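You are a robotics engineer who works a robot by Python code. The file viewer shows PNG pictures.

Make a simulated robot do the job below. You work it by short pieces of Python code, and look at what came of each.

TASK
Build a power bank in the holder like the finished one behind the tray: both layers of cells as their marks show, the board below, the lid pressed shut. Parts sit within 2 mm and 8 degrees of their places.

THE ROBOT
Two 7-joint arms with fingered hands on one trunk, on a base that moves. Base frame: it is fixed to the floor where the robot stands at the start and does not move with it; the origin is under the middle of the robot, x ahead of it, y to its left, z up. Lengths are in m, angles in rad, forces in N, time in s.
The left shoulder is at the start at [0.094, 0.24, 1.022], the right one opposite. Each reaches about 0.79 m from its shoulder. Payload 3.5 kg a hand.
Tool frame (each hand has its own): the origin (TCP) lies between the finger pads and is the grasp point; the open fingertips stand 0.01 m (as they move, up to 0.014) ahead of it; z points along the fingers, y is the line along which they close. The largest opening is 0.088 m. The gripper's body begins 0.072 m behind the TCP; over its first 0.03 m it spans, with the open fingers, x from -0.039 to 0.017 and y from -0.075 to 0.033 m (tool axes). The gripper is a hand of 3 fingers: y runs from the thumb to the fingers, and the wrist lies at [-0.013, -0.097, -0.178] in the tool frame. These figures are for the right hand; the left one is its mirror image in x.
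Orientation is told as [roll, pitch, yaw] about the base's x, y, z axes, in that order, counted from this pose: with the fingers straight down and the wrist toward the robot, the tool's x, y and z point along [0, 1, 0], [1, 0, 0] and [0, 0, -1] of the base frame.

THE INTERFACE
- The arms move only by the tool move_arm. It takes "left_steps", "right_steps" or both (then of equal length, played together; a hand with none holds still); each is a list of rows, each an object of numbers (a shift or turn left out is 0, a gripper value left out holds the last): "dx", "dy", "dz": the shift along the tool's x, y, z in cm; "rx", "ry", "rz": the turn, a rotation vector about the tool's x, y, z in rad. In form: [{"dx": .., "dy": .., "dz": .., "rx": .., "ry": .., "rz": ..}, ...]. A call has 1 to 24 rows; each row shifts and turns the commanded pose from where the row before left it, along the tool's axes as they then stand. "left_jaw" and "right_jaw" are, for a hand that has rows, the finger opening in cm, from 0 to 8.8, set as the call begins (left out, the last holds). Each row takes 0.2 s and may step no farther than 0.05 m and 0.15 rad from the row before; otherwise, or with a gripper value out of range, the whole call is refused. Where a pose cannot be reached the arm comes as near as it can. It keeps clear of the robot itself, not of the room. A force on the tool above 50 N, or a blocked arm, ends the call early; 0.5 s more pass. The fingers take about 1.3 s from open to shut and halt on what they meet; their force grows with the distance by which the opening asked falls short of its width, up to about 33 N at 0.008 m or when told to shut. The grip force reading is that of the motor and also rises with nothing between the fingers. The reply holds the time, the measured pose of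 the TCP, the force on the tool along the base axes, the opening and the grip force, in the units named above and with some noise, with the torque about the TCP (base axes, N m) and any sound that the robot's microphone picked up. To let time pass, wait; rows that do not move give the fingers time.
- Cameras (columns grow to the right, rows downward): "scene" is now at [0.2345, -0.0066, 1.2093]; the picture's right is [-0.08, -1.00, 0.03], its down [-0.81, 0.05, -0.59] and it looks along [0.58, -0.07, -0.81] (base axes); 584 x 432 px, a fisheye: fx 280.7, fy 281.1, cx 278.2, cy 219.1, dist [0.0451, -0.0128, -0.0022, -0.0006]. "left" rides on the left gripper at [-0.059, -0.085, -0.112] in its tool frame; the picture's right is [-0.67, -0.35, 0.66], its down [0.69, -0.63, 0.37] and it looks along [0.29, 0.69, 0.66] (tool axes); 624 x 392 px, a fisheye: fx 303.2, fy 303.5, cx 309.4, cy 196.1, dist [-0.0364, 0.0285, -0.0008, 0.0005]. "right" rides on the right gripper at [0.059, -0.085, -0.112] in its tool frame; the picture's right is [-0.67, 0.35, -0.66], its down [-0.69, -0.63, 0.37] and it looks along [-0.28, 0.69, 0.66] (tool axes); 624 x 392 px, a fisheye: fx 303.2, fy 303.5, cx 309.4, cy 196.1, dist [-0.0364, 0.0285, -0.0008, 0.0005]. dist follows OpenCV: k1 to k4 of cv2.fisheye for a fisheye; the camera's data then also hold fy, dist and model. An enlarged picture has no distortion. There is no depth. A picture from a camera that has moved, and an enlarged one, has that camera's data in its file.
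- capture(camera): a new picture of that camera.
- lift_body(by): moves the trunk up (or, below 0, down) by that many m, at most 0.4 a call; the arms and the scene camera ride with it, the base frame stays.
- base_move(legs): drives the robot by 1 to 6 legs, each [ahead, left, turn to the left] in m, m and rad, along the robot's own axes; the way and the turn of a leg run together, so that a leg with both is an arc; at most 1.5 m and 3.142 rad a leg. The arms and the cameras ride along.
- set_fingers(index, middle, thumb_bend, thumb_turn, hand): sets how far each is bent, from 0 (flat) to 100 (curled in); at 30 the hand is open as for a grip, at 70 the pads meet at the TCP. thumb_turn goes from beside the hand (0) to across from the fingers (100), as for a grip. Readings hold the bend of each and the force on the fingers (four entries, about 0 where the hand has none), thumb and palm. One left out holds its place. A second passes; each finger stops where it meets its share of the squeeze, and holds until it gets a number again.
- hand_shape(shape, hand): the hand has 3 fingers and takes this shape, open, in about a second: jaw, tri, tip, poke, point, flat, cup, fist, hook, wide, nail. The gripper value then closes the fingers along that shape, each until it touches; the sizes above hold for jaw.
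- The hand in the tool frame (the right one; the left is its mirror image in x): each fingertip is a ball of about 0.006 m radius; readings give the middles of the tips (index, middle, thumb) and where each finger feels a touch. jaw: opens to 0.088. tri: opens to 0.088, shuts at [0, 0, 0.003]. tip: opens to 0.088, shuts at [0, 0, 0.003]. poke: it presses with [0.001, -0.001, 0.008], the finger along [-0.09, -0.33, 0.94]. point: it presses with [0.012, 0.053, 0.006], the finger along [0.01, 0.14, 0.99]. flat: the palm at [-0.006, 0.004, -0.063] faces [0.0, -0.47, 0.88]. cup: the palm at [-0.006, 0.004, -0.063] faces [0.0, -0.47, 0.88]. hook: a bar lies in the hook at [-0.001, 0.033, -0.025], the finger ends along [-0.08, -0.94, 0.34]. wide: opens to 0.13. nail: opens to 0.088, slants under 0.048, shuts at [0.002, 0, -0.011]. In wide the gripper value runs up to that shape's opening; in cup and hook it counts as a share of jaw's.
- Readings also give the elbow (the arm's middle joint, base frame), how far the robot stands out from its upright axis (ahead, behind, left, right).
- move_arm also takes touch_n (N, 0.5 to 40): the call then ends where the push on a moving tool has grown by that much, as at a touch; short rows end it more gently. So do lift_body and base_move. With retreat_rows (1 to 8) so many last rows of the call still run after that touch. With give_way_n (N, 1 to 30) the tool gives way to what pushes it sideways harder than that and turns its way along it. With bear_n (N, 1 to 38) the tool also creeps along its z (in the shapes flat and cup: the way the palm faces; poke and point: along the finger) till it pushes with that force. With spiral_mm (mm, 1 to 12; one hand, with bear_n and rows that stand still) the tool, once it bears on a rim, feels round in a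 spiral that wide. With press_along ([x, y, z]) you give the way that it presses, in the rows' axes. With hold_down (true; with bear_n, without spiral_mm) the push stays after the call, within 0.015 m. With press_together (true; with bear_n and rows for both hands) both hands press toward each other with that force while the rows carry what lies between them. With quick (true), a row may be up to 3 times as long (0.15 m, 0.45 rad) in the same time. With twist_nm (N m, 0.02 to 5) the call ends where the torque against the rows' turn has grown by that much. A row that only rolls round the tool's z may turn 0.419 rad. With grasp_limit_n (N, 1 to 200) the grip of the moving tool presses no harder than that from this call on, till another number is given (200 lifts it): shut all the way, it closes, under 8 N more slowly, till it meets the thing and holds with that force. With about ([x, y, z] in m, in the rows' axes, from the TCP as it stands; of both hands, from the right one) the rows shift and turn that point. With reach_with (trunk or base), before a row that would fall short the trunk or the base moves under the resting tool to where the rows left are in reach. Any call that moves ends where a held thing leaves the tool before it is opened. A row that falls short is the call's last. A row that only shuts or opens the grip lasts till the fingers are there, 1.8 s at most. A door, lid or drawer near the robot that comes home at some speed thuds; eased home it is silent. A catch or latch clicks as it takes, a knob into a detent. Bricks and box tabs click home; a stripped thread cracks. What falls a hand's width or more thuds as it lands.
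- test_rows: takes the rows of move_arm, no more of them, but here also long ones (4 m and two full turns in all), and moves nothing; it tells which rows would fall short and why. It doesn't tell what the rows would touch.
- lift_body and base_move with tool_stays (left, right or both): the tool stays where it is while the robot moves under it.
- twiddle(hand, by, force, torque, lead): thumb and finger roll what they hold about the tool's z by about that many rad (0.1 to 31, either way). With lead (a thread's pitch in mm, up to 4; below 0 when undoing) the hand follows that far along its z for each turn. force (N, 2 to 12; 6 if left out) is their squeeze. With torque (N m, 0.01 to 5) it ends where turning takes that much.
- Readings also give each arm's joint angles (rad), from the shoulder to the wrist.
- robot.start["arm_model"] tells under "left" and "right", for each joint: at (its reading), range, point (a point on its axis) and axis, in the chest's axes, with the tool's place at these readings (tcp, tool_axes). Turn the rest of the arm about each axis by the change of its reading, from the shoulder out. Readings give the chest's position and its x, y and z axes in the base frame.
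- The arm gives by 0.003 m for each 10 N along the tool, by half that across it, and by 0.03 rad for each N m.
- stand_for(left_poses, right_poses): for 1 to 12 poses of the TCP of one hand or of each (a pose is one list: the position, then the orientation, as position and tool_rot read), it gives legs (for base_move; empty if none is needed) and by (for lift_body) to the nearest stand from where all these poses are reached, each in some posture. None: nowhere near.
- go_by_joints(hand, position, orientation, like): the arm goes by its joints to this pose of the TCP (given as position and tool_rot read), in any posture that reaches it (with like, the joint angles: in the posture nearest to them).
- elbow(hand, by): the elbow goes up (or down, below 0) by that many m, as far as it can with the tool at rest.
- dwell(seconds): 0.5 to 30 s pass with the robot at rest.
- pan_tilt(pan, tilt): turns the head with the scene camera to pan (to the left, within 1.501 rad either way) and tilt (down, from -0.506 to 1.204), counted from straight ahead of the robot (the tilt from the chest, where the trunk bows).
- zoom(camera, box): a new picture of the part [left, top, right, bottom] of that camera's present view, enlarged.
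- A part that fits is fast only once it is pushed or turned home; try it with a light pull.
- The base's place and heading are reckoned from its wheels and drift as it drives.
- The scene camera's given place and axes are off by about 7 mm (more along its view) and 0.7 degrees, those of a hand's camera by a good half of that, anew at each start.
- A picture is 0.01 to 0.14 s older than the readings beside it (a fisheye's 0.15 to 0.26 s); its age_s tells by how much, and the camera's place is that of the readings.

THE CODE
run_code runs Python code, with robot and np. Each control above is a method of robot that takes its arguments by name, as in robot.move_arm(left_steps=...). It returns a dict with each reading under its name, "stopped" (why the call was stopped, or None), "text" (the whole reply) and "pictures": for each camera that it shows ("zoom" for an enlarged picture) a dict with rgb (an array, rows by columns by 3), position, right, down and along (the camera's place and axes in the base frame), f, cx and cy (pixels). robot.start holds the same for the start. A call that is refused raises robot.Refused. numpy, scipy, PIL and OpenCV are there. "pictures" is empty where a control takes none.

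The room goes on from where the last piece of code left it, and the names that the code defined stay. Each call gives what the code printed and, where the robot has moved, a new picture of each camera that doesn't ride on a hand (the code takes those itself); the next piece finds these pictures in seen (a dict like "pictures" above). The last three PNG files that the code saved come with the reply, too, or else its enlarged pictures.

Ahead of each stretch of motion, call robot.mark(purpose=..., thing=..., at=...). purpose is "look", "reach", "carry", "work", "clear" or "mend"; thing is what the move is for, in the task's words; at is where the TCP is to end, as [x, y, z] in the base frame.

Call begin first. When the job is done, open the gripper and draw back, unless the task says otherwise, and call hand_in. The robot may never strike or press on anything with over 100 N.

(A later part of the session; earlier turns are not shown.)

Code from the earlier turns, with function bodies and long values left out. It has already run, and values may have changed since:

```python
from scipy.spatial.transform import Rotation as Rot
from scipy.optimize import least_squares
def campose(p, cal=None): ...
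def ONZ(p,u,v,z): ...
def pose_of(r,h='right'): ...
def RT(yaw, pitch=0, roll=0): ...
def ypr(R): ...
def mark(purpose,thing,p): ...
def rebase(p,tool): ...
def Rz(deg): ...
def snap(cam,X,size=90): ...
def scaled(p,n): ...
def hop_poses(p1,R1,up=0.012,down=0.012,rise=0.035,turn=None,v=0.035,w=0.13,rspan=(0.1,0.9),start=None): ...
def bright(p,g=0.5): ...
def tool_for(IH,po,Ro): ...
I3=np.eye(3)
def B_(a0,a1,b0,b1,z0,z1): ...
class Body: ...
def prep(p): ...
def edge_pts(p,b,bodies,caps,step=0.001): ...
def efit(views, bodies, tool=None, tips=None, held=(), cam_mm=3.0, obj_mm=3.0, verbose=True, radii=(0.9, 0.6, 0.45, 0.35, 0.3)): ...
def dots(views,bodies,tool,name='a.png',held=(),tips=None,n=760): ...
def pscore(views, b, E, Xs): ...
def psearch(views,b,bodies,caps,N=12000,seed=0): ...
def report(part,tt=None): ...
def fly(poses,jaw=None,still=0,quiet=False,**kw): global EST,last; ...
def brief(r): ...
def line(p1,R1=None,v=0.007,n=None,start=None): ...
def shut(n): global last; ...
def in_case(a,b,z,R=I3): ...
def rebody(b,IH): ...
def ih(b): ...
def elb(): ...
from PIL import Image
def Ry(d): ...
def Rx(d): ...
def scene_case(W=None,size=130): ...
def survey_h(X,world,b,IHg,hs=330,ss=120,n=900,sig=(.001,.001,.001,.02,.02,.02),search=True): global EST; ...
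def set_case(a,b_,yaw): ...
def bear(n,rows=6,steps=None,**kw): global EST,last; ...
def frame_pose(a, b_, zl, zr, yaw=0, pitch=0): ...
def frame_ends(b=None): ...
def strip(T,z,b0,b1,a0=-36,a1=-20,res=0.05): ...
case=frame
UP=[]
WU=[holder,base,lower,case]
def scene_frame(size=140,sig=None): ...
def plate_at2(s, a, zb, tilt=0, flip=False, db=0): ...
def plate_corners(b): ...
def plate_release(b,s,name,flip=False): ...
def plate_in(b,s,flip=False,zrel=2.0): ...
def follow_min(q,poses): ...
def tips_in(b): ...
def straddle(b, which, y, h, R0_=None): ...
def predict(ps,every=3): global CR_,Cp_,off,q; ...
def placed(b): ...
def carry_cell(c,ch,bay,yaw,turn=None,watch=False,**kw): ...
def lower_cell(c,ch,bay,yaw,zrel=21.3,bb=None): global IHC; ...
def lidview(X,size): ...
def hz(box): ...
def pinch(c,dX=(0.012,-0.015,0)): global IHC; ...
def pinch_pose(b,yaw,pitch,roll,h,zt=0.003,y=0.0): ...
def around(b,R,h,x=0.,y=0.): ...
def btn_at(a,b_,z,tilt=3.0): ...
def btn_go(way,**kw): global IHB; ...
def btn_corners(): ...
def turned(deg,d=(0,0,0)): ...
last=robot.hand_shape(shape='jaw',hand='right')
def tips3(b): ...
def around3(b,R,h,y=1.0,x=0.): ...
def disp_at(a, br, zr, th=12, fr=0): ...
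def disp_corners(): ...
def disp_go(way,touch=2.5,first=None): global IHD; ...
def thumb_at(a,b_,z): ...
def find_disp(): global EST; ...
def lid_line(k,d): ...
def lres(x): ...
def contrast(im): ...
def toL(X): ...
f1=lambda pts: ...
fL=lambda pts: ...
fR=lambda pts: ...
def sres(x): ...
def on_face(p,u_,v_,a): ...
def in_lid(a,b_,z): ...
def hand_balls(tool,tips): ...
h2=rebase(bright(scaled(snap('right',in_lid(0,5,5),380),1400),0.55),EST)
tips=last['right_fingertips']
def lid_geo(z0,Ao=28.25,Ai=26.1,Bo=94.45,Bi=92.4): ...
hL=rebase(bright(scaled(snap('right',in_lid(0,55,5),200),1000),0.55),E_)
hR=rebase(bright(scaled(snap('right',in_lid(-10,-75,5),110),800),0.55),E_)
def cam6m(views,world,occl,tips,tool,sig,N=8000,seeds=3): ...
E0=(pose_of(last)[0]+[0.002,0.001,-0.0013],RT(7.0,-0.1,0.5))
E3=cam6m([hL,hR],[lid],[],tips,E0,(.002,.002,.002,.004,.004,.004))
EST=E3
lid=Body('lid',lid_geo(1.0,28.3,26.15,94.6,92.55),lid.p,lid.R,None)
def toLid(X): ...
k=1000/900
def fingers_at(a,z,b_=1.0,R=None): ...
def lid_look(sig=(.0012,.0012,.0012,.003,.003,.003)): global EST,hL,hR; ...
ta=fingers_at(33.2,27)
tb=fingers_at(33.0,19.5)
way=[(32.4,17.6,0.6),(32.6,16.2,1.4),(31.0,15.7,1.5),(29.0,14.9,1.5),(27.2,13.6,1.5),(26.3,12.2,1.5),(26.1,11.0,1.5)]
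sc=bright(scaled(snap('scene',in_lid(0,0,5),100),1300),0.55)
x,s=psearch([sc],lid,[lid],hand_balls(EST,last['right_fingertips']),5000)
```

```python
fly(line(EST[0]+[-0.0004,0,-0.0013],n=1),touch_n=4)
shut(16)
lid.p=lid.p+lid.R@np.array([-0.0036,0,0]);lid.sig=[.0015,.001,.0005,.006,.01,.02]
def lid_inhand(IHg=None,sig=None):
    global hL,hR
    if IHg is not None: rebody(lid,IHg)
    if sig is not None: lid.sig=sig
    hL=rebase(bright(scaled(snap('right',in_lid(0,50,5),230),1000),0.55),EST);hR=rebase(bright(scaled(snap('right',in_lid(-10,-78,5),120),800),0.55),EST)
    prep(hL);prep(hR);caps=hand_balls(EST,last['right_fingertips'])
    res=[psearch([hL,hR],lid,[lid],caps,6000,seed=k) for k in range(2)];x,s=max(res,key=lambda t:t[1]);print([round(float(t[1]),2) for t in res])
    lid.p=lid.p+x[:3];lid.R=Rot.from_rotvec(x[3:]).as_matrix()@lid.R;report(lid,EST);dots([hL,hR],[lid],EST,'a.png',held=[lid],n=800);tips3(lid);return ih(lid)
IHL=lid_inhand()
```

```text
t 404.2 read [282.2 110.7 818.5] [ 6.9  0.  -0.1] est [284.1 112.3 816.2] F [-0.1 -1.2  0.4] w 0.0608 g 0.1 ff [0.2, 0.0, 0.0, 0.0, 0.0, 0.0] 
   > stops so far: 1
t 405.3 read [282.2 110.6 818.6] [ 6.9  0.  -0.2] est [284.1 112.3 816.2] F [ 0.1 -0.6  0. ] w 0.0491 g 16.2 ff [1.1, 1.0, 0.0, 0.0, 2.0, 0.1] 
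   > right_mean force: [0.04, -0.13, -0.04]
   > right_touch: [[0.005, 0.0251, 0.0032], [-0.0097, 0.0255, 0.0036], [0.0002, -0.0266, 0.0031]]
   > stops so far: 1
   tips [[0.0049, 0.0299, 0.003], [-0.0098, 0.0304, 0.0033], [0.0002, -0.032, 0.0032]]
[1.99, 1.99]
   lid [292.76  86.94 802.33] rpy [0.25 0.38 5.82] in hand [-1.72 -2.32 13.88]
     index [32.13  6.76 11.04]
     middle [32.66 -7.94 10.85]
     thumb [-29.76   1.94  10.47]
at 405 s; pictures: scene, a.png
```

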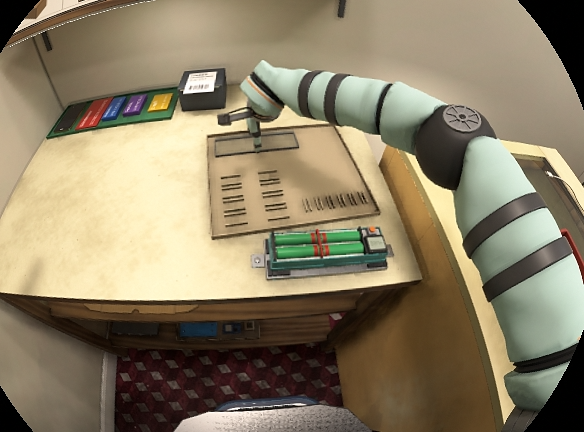

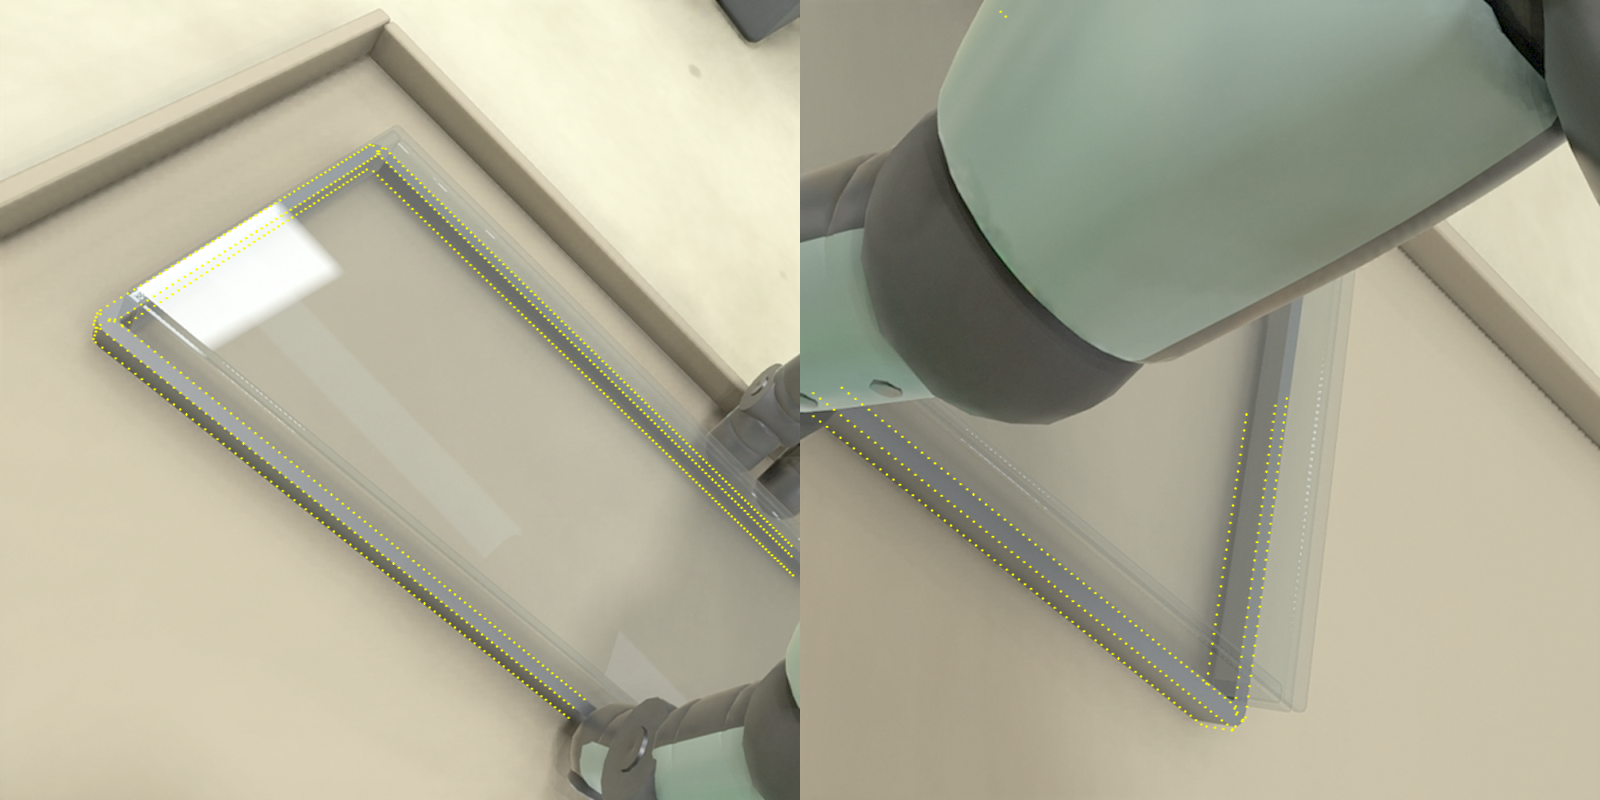

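```python
last=robot.dwell(seconds=0.5);brief(last);print(last['right_fingertips'],last['right_bend'])
```

```text
t 405.8 read [282.2 110.6 818.5] [ 6.9  0.  -0.2] est [284.1 112.3 816.2] F [ 0.4 -0.  -0.3] w 0.0453 g 16.1 ff [9.0, 6.0, 0.0, 0.0, 14.8, 0.1] 
   > right_mean force: [0.07, -0.21, -0.03]
   > right_touch: [[0.0049, 0.0259, 0.0031], [-0.009, 0.0263, 0.0031], [-0.0002, -0.0255, 0.0017]]
   > stops so far: 1
[[0.0051, 0.0294, 0.0032], [-0.0093, 0.0284, 0.0033], [-0.0003, -0.0306, 0.0024]] [49.0, 49.0, 51.0, 100.0]
at 406 s; pictures: scene
```

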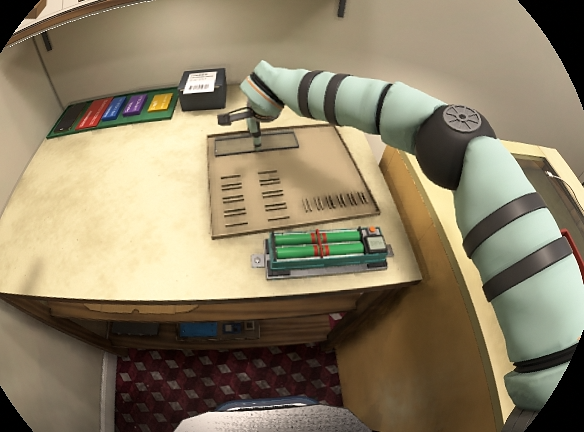

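```python
IHL=lid_inhand(sig=[.001,.001,.0005,.006,.01,.02])
BC=-17.6;ZS=6.7
def lid_at(a,b_,zl,zr,yaw=0,pitch=0):
    # zl, zr: height of the rim's lower edge at the left and right end
    th=np.degrees(np.arctan2(zl-zr,185));return in_case(a,BC+b_,(zl+zr)/2,Rz(yaw)@Ry(pitch)@Rx(th))
def lid_ends():
    for nm,k in(('left',(0,92.4,0)),('mid',(0,0,0)),('right',(0,-92.4,0))): print('   ',nm,(case.R.T@(lid.p+lid.R@np.array(k)/1e3-case.p)*1e3-np.array([0,k[1]+BC,0])).round(2))
    print('    rpy',Rot.from_matrix(case.R.T@lid.R).as_euler('xyz',degrees=True).round(2))
tg=tool_for(IHL,*lid_at(0,0,33,33));print(tg[0]*1e3,ypr(tg[1]))
ps=hop_poses(*tg,up=0.018,down=0.006,rise=0.022,v=0.028,w=0.1,start=EST);fin=tool_for(IHL,*lid_at(0,0,ZS,ZS));o=predict(ps+[fin],3)
mark('carry','lid',fin[0])
fly(ps,still=3);print(elb())
lid=Body('lid',lid_geo(0.0,28.3,26.15,94.6,92.55),lid.p,lid.R,None);lid.use=True
IHL=lid_inhand(IHL,[.001,.001,.001,.02,.02,.02])
```

```text
[1.96, 1.96]
   lid [294.31  87.02 802.78] rpy [-0.05  0.09  5.51] in hand [-1.8  -0.77 13.43]
     index [30.1   7.14 10.26]
     middle [29.21 -7.27 10.18]
     thumb [-29.86   1.29  10.98]
[ -8.6185   3.7979 880.3412] [ 1.023  -0.0086 -0.0381]
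0 7.0 [ 1.94  0.44 -1.67  0.87 -2.04  1.04 -2.51] [-0.03  -0.095  1.061] [0.186 0.087 1.008]
3 6.0 [ 2.03  0.56 -1.68  1.08 -2.06  1.12 -2.44] [-0.034 -0.123  1.097] [0.164 0.08  1.05 ]
6 5.0 [ 2.13  0.79 -1.72  1.55 -2.18  1.21 -2.18] [-0.053 -0.181  1.14 ] [0.094 0.057 1.073]
9 4.0 [ 2.2   0.96 -1.75  1.92 -2.28  1.31 -2.  ] [-0.077 -0.225  1.165] [0.022 0.032 1.082]
12 2.0 [ 2.26  1.1  -1.76  2.24 -2.36  1.42 -1.84] [-0.103 -0.259  1.18 ] [-0.052  0.007  1.083]
15 1.0 [ 2.28  1.18 -1.79  2.47 -2.45  1.51 -1.7 ] [-0.117 -0.277  1.183] [-0.109 -0.012  1.071]
17 1.0 [ 2.2   1.13 -1.84  2.48 -2.58  1.51 -1.62] [-0.102 -0.27   1.166] [-0.109 -0.012  1.039]
t 410.6 read [-10.1  -0.7 880. ] [1.4 0.1 0.3] est [ -8.6   3.8 880.3] F [0.7 0.6 0. ] w 0.0441 g 16.5 ff [9.0, 6.3, 0.0, 0.1, 15.4, 0.0] 
   > right_mean force: [0.32, -0.07, -0.28]
   > right_touch: [[0.0046, 0.0252, 0.0041], [-0.0094, 0.0246, 0.0041], [0.0003, -0.026, 0.0027]]
   > stops so far: 1
[-0.1141 -0.2815  1.1732]
[1.96, 1.99]
   lid [ -0.28 -19.14 865.63] rpy [ 0.73  0.   -0.69] in hand [-3.81 -0.93 14.71]
     index [29.9   9.01 10.4 ]
     middle [29.52 -5.59 11.09]
     thumb [-28.84   4.64  12.44]
at 411 s; pictures: scene, a.png
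```

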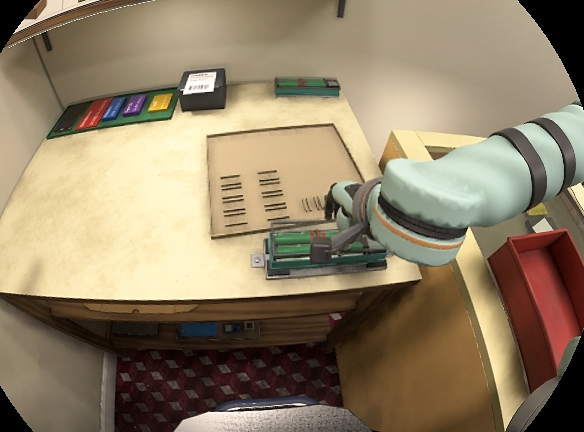

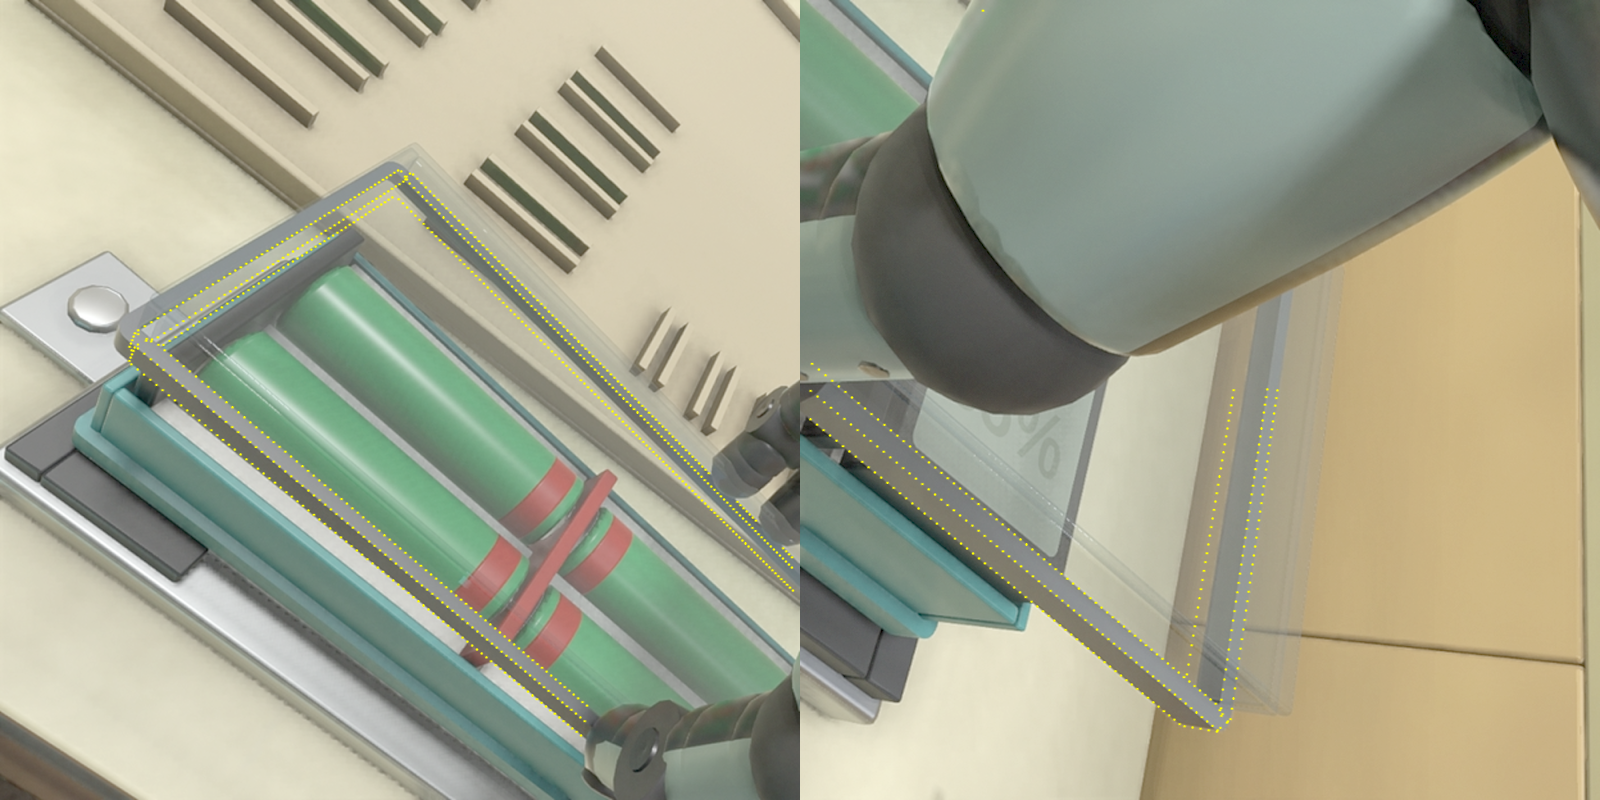

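```python
IHL=(np.array([-1.8,-0.8,13.4])/1e3,IHL[1]);rebody(lid,IHL)
gL=rebase(bright(scaled(snap('right',in_lid(0,75,3),125),1000),0.55),EST);gR=rebase(bright(scaled(snap('right',in_lid(-15,-82,3),80),1000),0.55),EST)
Image.fromarray(np.concatenate([gL['rgb'],gR['rgb']],1)).save('a.png')
sc=bright(scaled(snap('scene',in_case(0,-17,15)[0],140),1800),0.55);Image.fromarray(sc['rgb'][400:1400]).save('b.png')
```

```text
at 411 s; pictures: a.png, b.png
```

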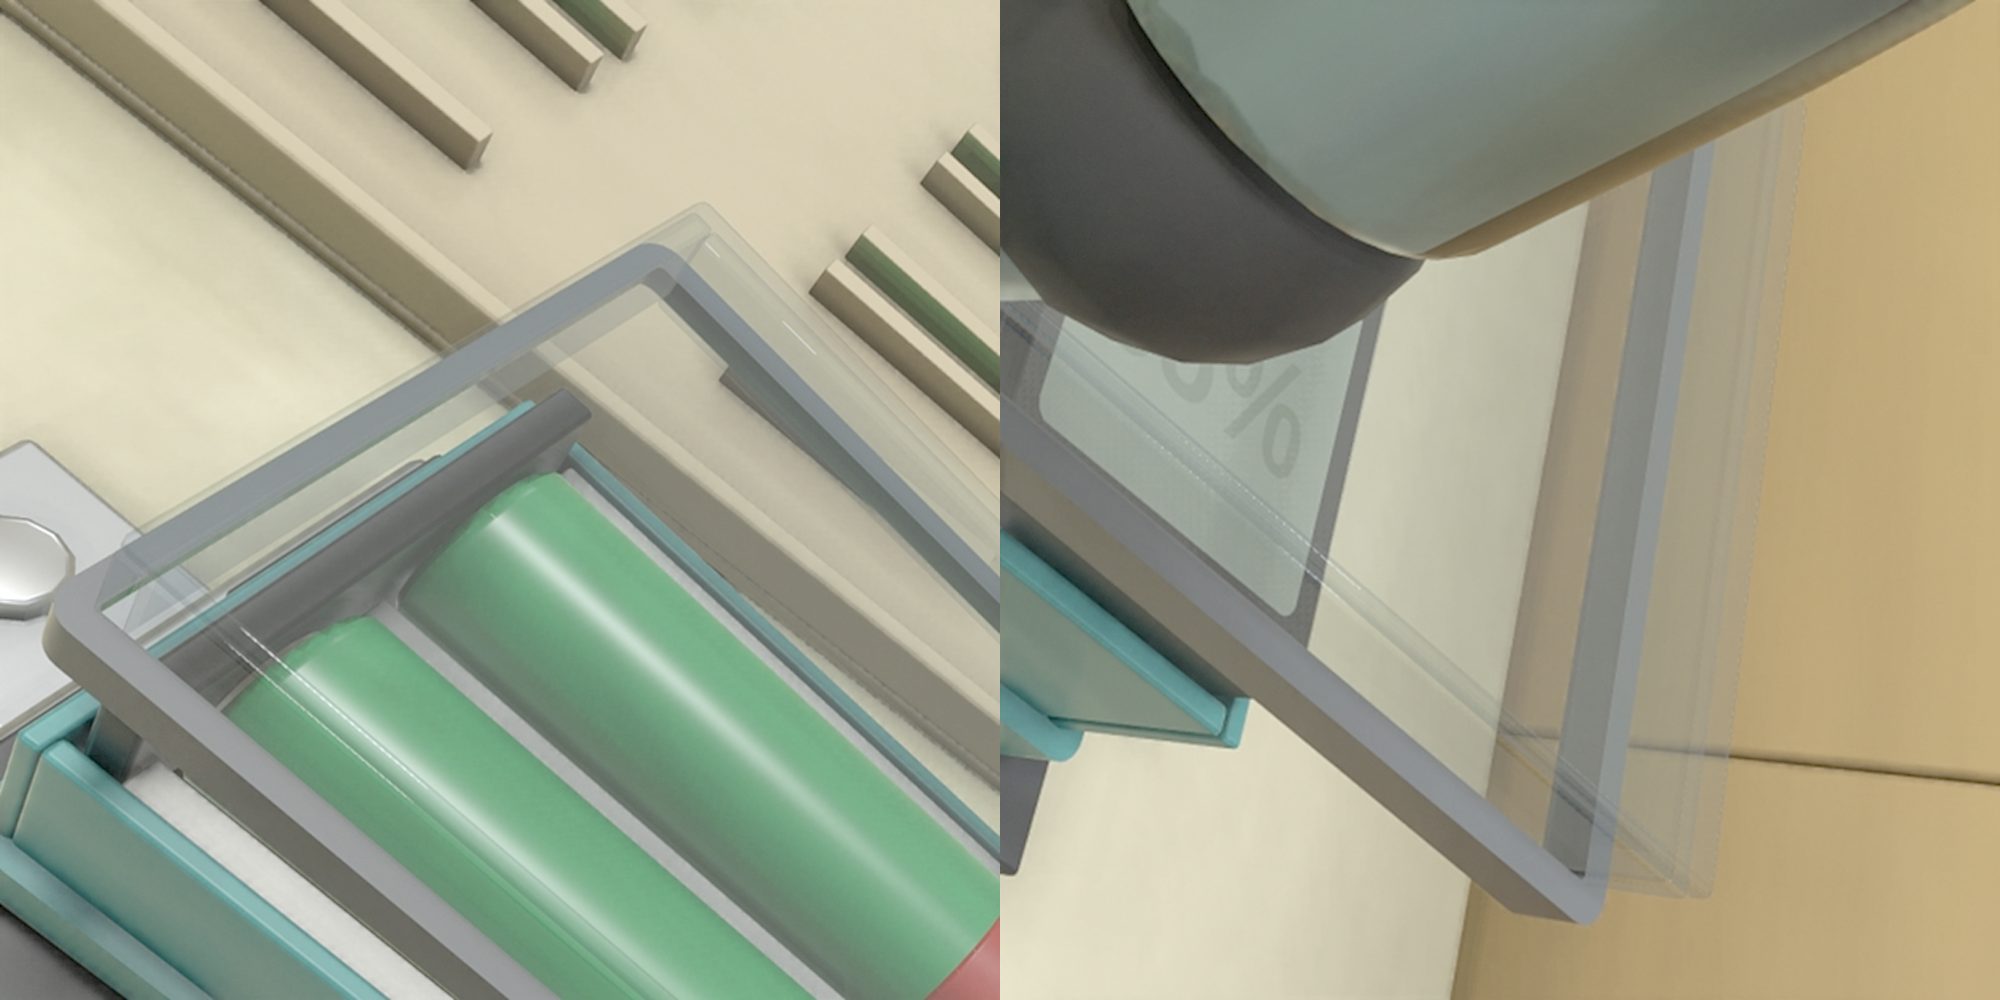

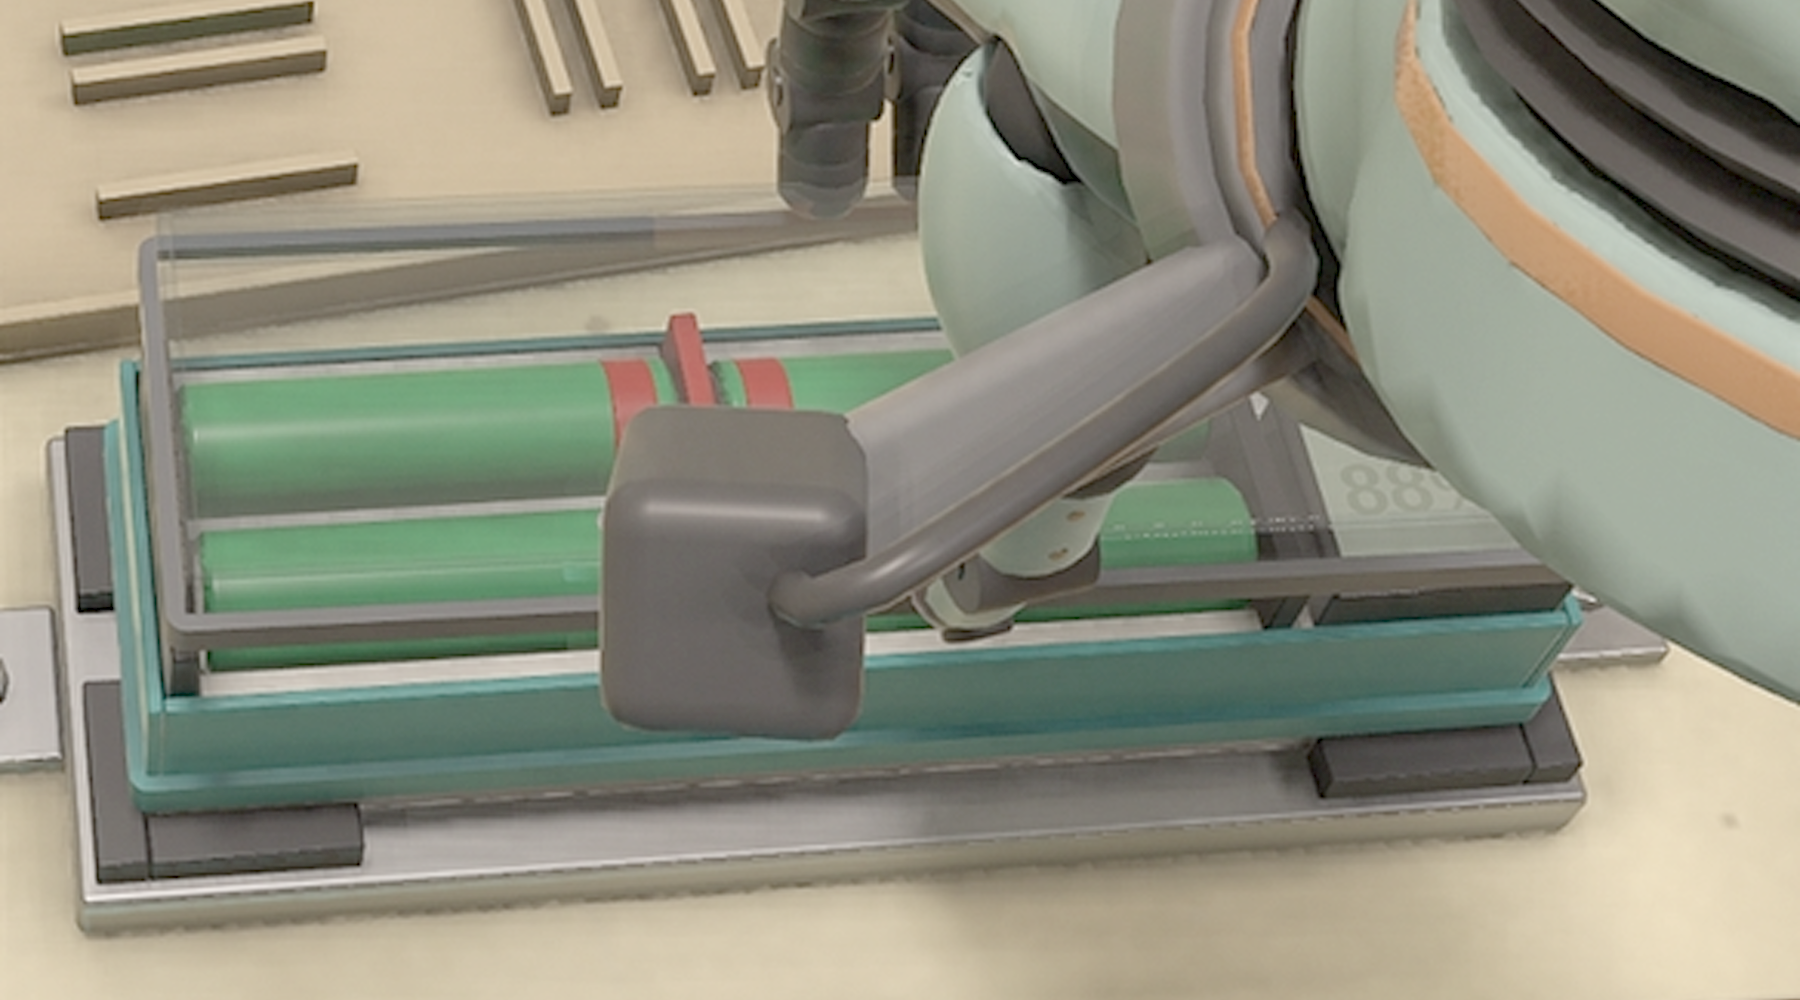

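```python
tips=last['right_fingertips'];case.sig=None
def locate():
    global EST,hW,sc
    lid.use=False;sg=lid.sig;lid.sig=None;IH_=ih(lid)
    hW=bright(scaled(snap('right',in_case(-5,-5,5)[0],330),1300),0.55);sc=bright(scaled(snap('scene',in_case(0,-17,12)[0],140),1800),0.55)
    E=cam6m([hW],WU+UP,[lid],last['right_fingertips'],EST,(.002,.002,.002,.004,.004,.004),N=6000,seeds=2);rebase(hW,E);EST=E;rebody(lid,IH_)
    EST=efit([hW,sc],WU+UP+[lid],tips=last['right_fingertips'],cam_mm=0.3,radii=(0.5,0.4,0.3));rebase(hW,EST);rebody(lid,IH_);lid.use=True;lid.sig=sg
    print('true-read',((EST[0]-pose_of(last)[0])*1e3).round(1))
sc0=sc
EST=(pose_of(last)[0]+[-0.001,-0.001,-0.001],pose_of(last)[1]);rebody(lid,IHL);locate()
sc0['adj']=sc['adj'];rebase(gL,EST);rebase(gR,EST)
so=lambda pts:[(x,y+400) for x,y in pts]
OB2=[(gL,{'lot':[(150,535),(620,258)],'lit':[(112,599),(635,286)],'not':[(75,643),(495,998)],'nit':[(110,619),(550,998)],'nob':[(60,672),(445,998)],'fot':[(685,262),(998,570)],'fit':[(672,276),(998,597)]}),
(gR,{'nit':[(5,420),(575,875)],'not':[(5,447),(570,918)],'nob':[(5,497),(510,908)],'rot':[(712,150),(607,895)],'rit':[(695,150),(585,870)],'rib':[(652,175),(546,840)]}),
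(sc0,{'nit':so([(200,612),(590,597),(1130,575),(1530,555)]),'not':so([(200,627),(590,612),(1130,590),(1540,568)]),'nob':so([(200,648),(590,632),(1130,611),(1550,590)]),'lot':so([(139,260),(168,610)]),'lit':so([(155,260),(186,605)]),'fot':so([(170,235),(640,215)]),'fit':so([(170,247),(640,227)])})]
def lid_edge(k,d):
    Ao,Ai,Bo,Bi,z0=d;A_={'o':Ao,'i':Ai}[k[1]];B2={'o':Bo,'i':Bi}[k[1]];z={'b':z0,'t':5.2}[k[2]]
    return np.array({'n':[(-A_,-B2,z),(-A_,B2,z)],'f':[(A_,-B2,z),(A_,B2,z)],'l':[(-A_,B2,z),(A_,B2,z)],'r':[(-A_,-B2,z),(A_,-B2,z)]}[k[0]])
D0=np.array([28.3,26.15,94.6,92.5,0.3]);DS=np.array([.15,.1,.15,.1,.7])
def lid_click(OB):
    def res(x):
        po=lid.p+x[:3]/1e3;Ro=Rot.from_rotvec(x[3:6]/1e3).as_matrix()@lid.R;out=list((x[6:]-D0)/DS)
        for p,O_ in OB:
            o,R=campose(p)
            for k,uvs in O_.items():
                X=lid_edge(k,x[6:])/1e3@Ro.T+po;n_=np.cross(X[0]-o,X[1]-o)@R;n_/=np.hypot(n_[0],n_[1])
                for u_,v_ in uvs: out.append(n_@np.array([u_-p['cx'],v_-p['cy'],p['f']])/2.0)
        return np.array(out)
    s=least_squares(res,np.r_[np.zeros(6),D0],loss='soft_l1');x=s.x;print(x.round(2),(s.fun*2).round(0),np.sqrt(np.diag(np.linalg.inv(s.jac.T@s.jac))).round(2))
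    lid.p=lid.p+x[:3]/1e3;lid.R=Rot.from_rotvec(x[3:6]/1e3).as_matrix()@lid.R;report(lid,EST);lid_ends();return x[6:]
dims=lid_click(OB2)
dots([gL,gR],WU+UP+[lid],EST,'a.png',held=[lid],n=1000)
```

```text
[-0.2 -1.5 -0.8  0.3  2.3  1.2] 2.21
    [-0.2 -1.5 -0.8  0.2  2.4  1.2] 2.21
tool off [-0.1 -0.  -0.1  0.4 -2.3  0.1] true [-11.   -0.3 879.8] [ 1.31 -0.16  0.35]
   [('right', 'holder', 253, 270, 0.29), ('right', 'base', 536, 575, 0.26), ('right', 'frame', 1972, 2042, 0.14), ('scene', 'holder', 369, 405, 0.18), ('scene', 'base', 588, 694, 0.08), ('scene', 'frame', 1938, 2252, 0.12)]
true-read [-0.9  0.5 -0.2]
[-0.94 -0.17 -0.07 -4.28  2.43 -1.64 28.39 26.17 94.57 92.51  1.15] [  1.   0.  -0.   0.   2.  -1.   0.  -1.   4.   1.  -3.   6.  -1.  -2.  -8.  -4.   2.  -3.   1. -14.   5.   5.   4.  -4.   1.  -1.  -1.  -0.  -5.   5.   6.
   5.   1.  -3.  -3.   7.   3.  -2.   0.   3.  -1.  -7.  -7.  -0.   0.  -1.   1.  -1.   1.   2.   3.] [0.16 0.12 0.19 2.36 3.6  1.32 0.11 0.09 0.11 0.09 0.29]
   lid [ -3.49 -21.24 866.31] rpy [ 0.88  0.   -0.49] in hand [-1.95 -1.75 13.46]
    left [-2.95 -4.14 33.71]
    mid [-3.34 -4.13 32.39]
    right [-3.74 -4.12 31.06]
    rpy [ 0.82 -0.08 -0.24]
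at 411 s; pictures: a.png
```

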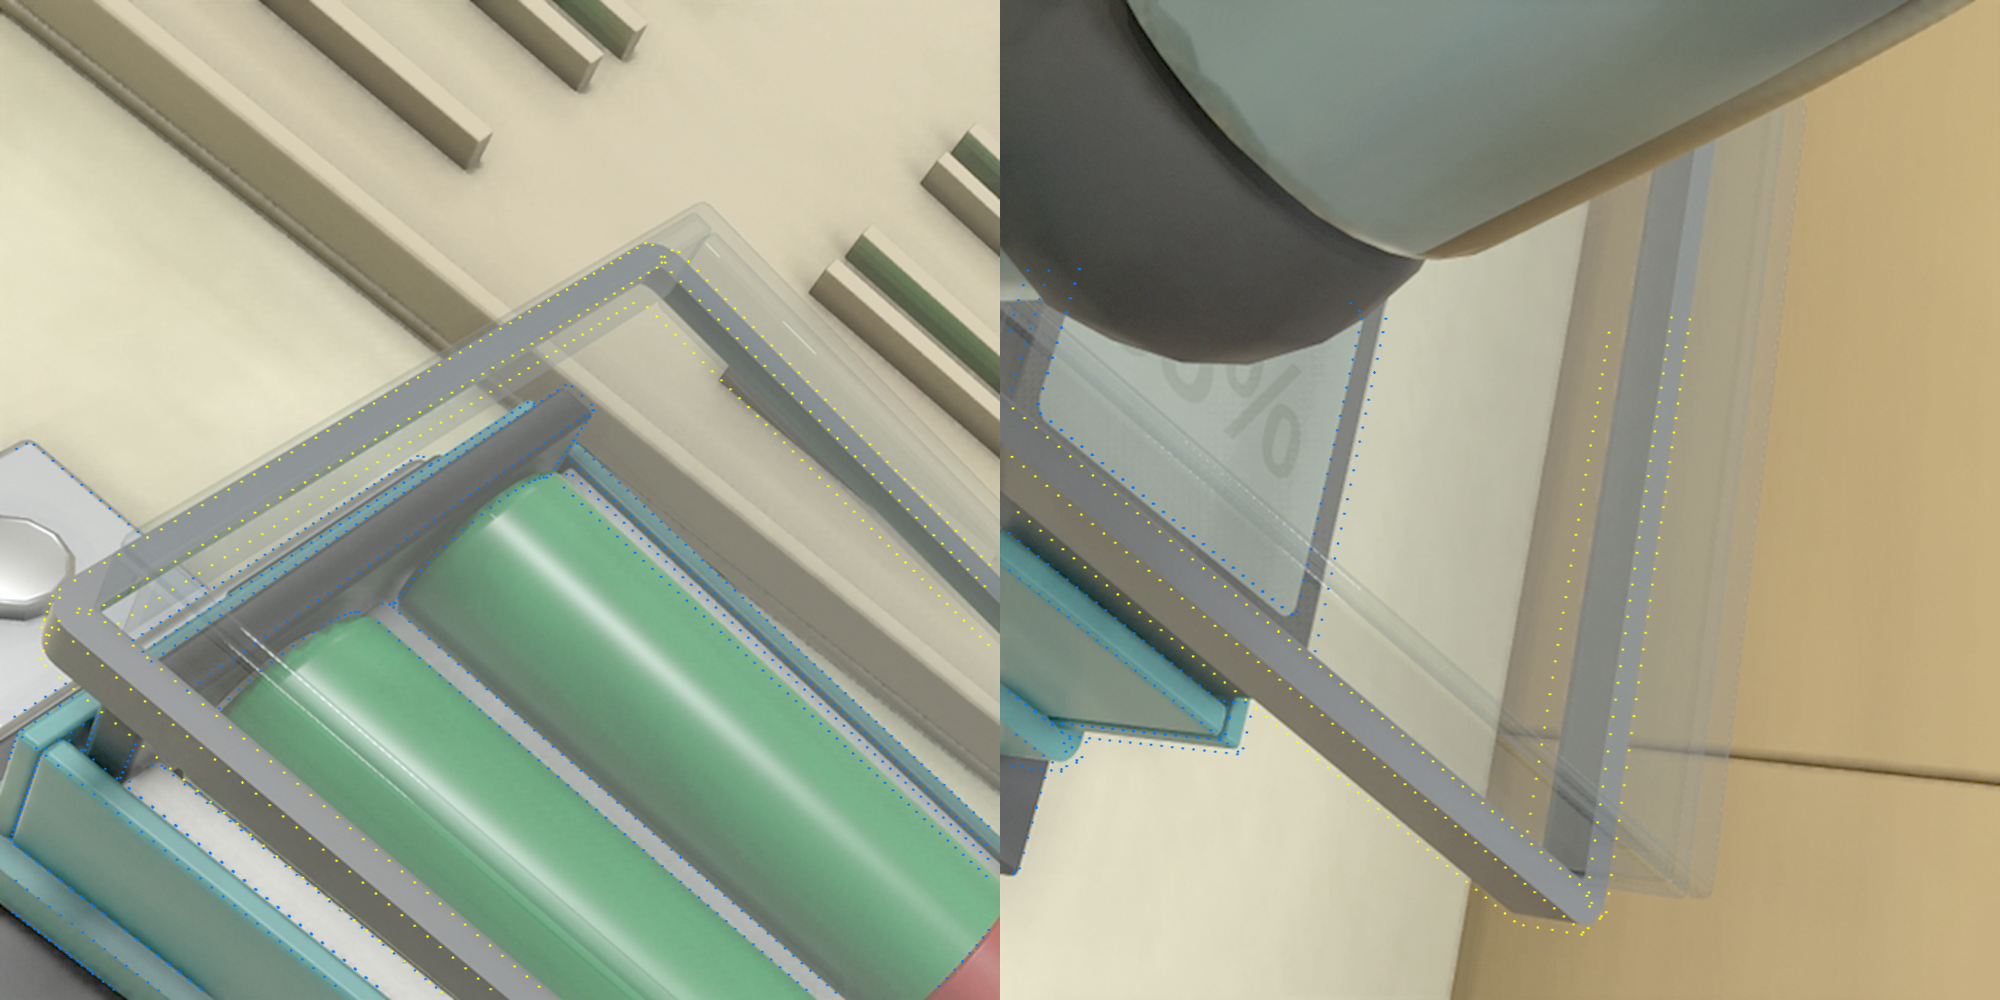

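```python
Ao,Ai,Bo,Bi=28.35,26.15,94.55,92.5
geo=[B_(-Ao,-Ai,-Bo+1.8,Bo-1.8,2.2,5.2),B_(Ai,Ao,-Bo+1.8,Bo-1.8,2.2,5.2),B_(-Ao+1.8,Ao-1.8,Bi,Bo,2.2,5.2),B_(-Ao+1.8,Ao-1.8,-Bo,-Bi,2.2,5.2)]
geo[0]=B_(-Ao,-Ai,-Bo+1.8,Bo-1.8,0.3,5.2)
lid=Body('lid',geo,lid.p,lid.R,None);lid.use=True
def lid_fit(search=True,sig=(.0004,.0004,.0004,.006,.006,.006)):
    global EST,gL,gR,IHL
    IH0=ih(lid)
    gL=rebase(bright(scaled(snap('right',in_lid(0,70,3),150),1100),0.55),EST);gR=rebase(bright(scaled(snap('right',in_lid(-15,-78,0),95),800),0.55),EST)
    V=[hW,gL,gR,sc];rebase(hW,EST);lid.sig=list(sig)
    if search:
        for p in (gL,gR): prep(p)
        res=[psearch([gL,gR],lid,WU+UP+[lid],hand_balls(EST,last['right_fingertips']),5000,seed=k) for k in range(2)];x,s=max(res,key=lambda t:t[1]);print('   scores',[round(float(t[1]),2) for t in res])
        lid.p=lid.p+x[:3];lid.R=Rot.from_rotvec(x[3:]).as_matrix()@lid.R
    EST=efit(V,WU+UP+[lid],tips=last['right_fingertips'],held=[lid],cam_mm=0.3,obj_mm=0.2,radii=(0.35,0.3,0.25,0.25))
    IHL=ih(lid);print('   in hand',(IHL[0]*1e3).round(2),'turned',np.degrees(Rot.from_matrix(IHL[1]@IH0[1].T).as_rotvec()).round(2));lid_ends()
    dots([gL,gR],WU+UP+[lid],EST,'a.png',held=[lid],n=900);dots([sc],WU+UP+[lid],EST,'b.png',held=[lid],n=1800);Image.open('b.png').crop((0,450,1800,1400)).save('b.png')
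lid_fit()
def lid_go(way,touch=3,still=3):
    IH_=ih(lid);fly([tool_for(IH_,*lid_at(*w)) for w in way],touch_n=touch,still=still);rebody(lid,IH_);locate();lid_fit()
lid_go([(-2.4,-3.0,32,30.5),(-1.0,-1.2,28,27.8),(-0.2,-0.2,24,24.6),(0,0,20.6,21.6)])
```

```text
scores [2.05, 2.05]
tool off [ 0.2  0.1 -0.1 -0.5  3.2 -0.5] true [-10.8  -0.2 879.6] [1.29 0.03 0.33]
   [('right', 'holder', 256, 270, 0.29), ('right', 'base', 541, 577, 0.26), ('right', 'frame', 1926, 2003, 0.13), ('right', 'lid', 1063, 1131, 0.08), ('right', 'holder', 60, 78, 0.12), ('right', 'base', 81, 99, 0.11), ('right', 'frame', 737, 785, 0.09), ('right', 'lid', 469, 499, 0.04), ('right', 'holder', 55, 58, 0.12), ('right', 'base', 19, 28, 0.33), ('right', 'frame', 192, 226, 0.07), ('right', 'lid', 293, 306, 0.04), ('scene', 'holder', 370, 405, 0.18), ('scene', 'base', 589, 695, 0.08), ('scene', 'frame', 1942, 2251, 0.12), ('scene', 'lid', 757, 1022, 0.08)]
   lid [ -2.93 -20.51 865.74] rpy [ 0.41  0.35 -0.72] sd [0.04 0.03 0.05] [0.05 0.06 0.02]
   in hand [-1.3  -1.32 13.89] turned [ 0.17 -0.44  0.2 ]
    left [-2.02 -3.4  32.39]
    mid [-2.79 -3.4  31.83]
    right [-3.56 -3.39 31.26]
    rpy [ 0.35  0.27 -0.48]
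t 412.2 read [ -5.8   3.1 869.7] [ 1.9 -0.3 -0.5] est [ -8.2   3.4 868.9] F [-0.2  0.4 -0.1] w 0.0442 g 15.9 ff [9.0, 6.7, 0.1, 0.1, 15.5, 0.0] 
   > right_mean force: [-0.24, 0.15, -0.54]
   > right_touch: [[0.0054, 0.0252, 0.0037], [-0.0093, 0.0248, 0.0039], [-0.0008, -0.026, 0.0028]]
   > stops so far: 1
    [-0.9  0.5  0.4 -2.9  1.2 -2.6] 2.1
    [-0.9 -0.   0.2  1.9  0.5 -0.8] 2.1
tool off [ 0.2 -0.  -0.1 -0.5  2.4 -0.2] true [ -7.1   2.9 868.4] [ 1.9  -0.17 -0.2 ]
   [('right', 'holder', 276, 286, 0.23), ('right', 'base', 513, 577, 0.3), ('right', 'frame', 1761, 1872, 0.13), ('scene', 'holder', 366, 405, 0.18), ('scene', 'base', 550, 681, 0.1), ('scene', 'frame', 1534, 2048, 0.14)]
true-read [-1.3 -0.2 -1.3]
   scores [2.05, 2.05]
tool off [ 0.1 -0.   0.  -0.1  2.1 -0.3] true [ -7.    2.8 868.4] [ 1.88 -0.05 -0.2 ]
   [('right', 'holder', 275, 285, 0.2), ('right', 'base', 506, 578, 0.31), ('right', 'frame', 1755, 1873, 0.11), ('right', 'lid', 1052, 1119, 0.08), ('right', 'holder', 97, 100, 0.09), ('right', 'base', 42, 108, 0.18), ('right', 'frame', 605, 696, 0.06), ('right', 'lid', 443, 496, 0.04), ('right', 'holder', 74, 78, 0.14), ('right', 'base', 23, 24, 0.27), ('right', 'frame', 263, 301, 0.09), ('right', 'lid', 276, 307, 0.04), ('scene', 'holder', 362, 405, 0.18), ('scene', 'base', 555, 683, 0.1), ('scene', 'frame', 1578, 2065, 0.12), ('scene', 'lid', 720, 1007, 0.08)]
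   lid [  1.06 -18.2  854.49] rpy [-0.02  0.29  0.64] sd [0.03 0.03 0.05] [0.04 0.06 0.02]
   in hand [-1.82 -1.26 13.94] turned [ 0.01  0.1  -0.76]
    left [-0.22 -1.1  20.45]
    mid [ 1.2  -1.09 20.58]
    right [ 2.63 -1.07 20.71]
    rpy [-0.08  0.21  0.88]
at 412 s; pictures: scene, a.png, b.png
```

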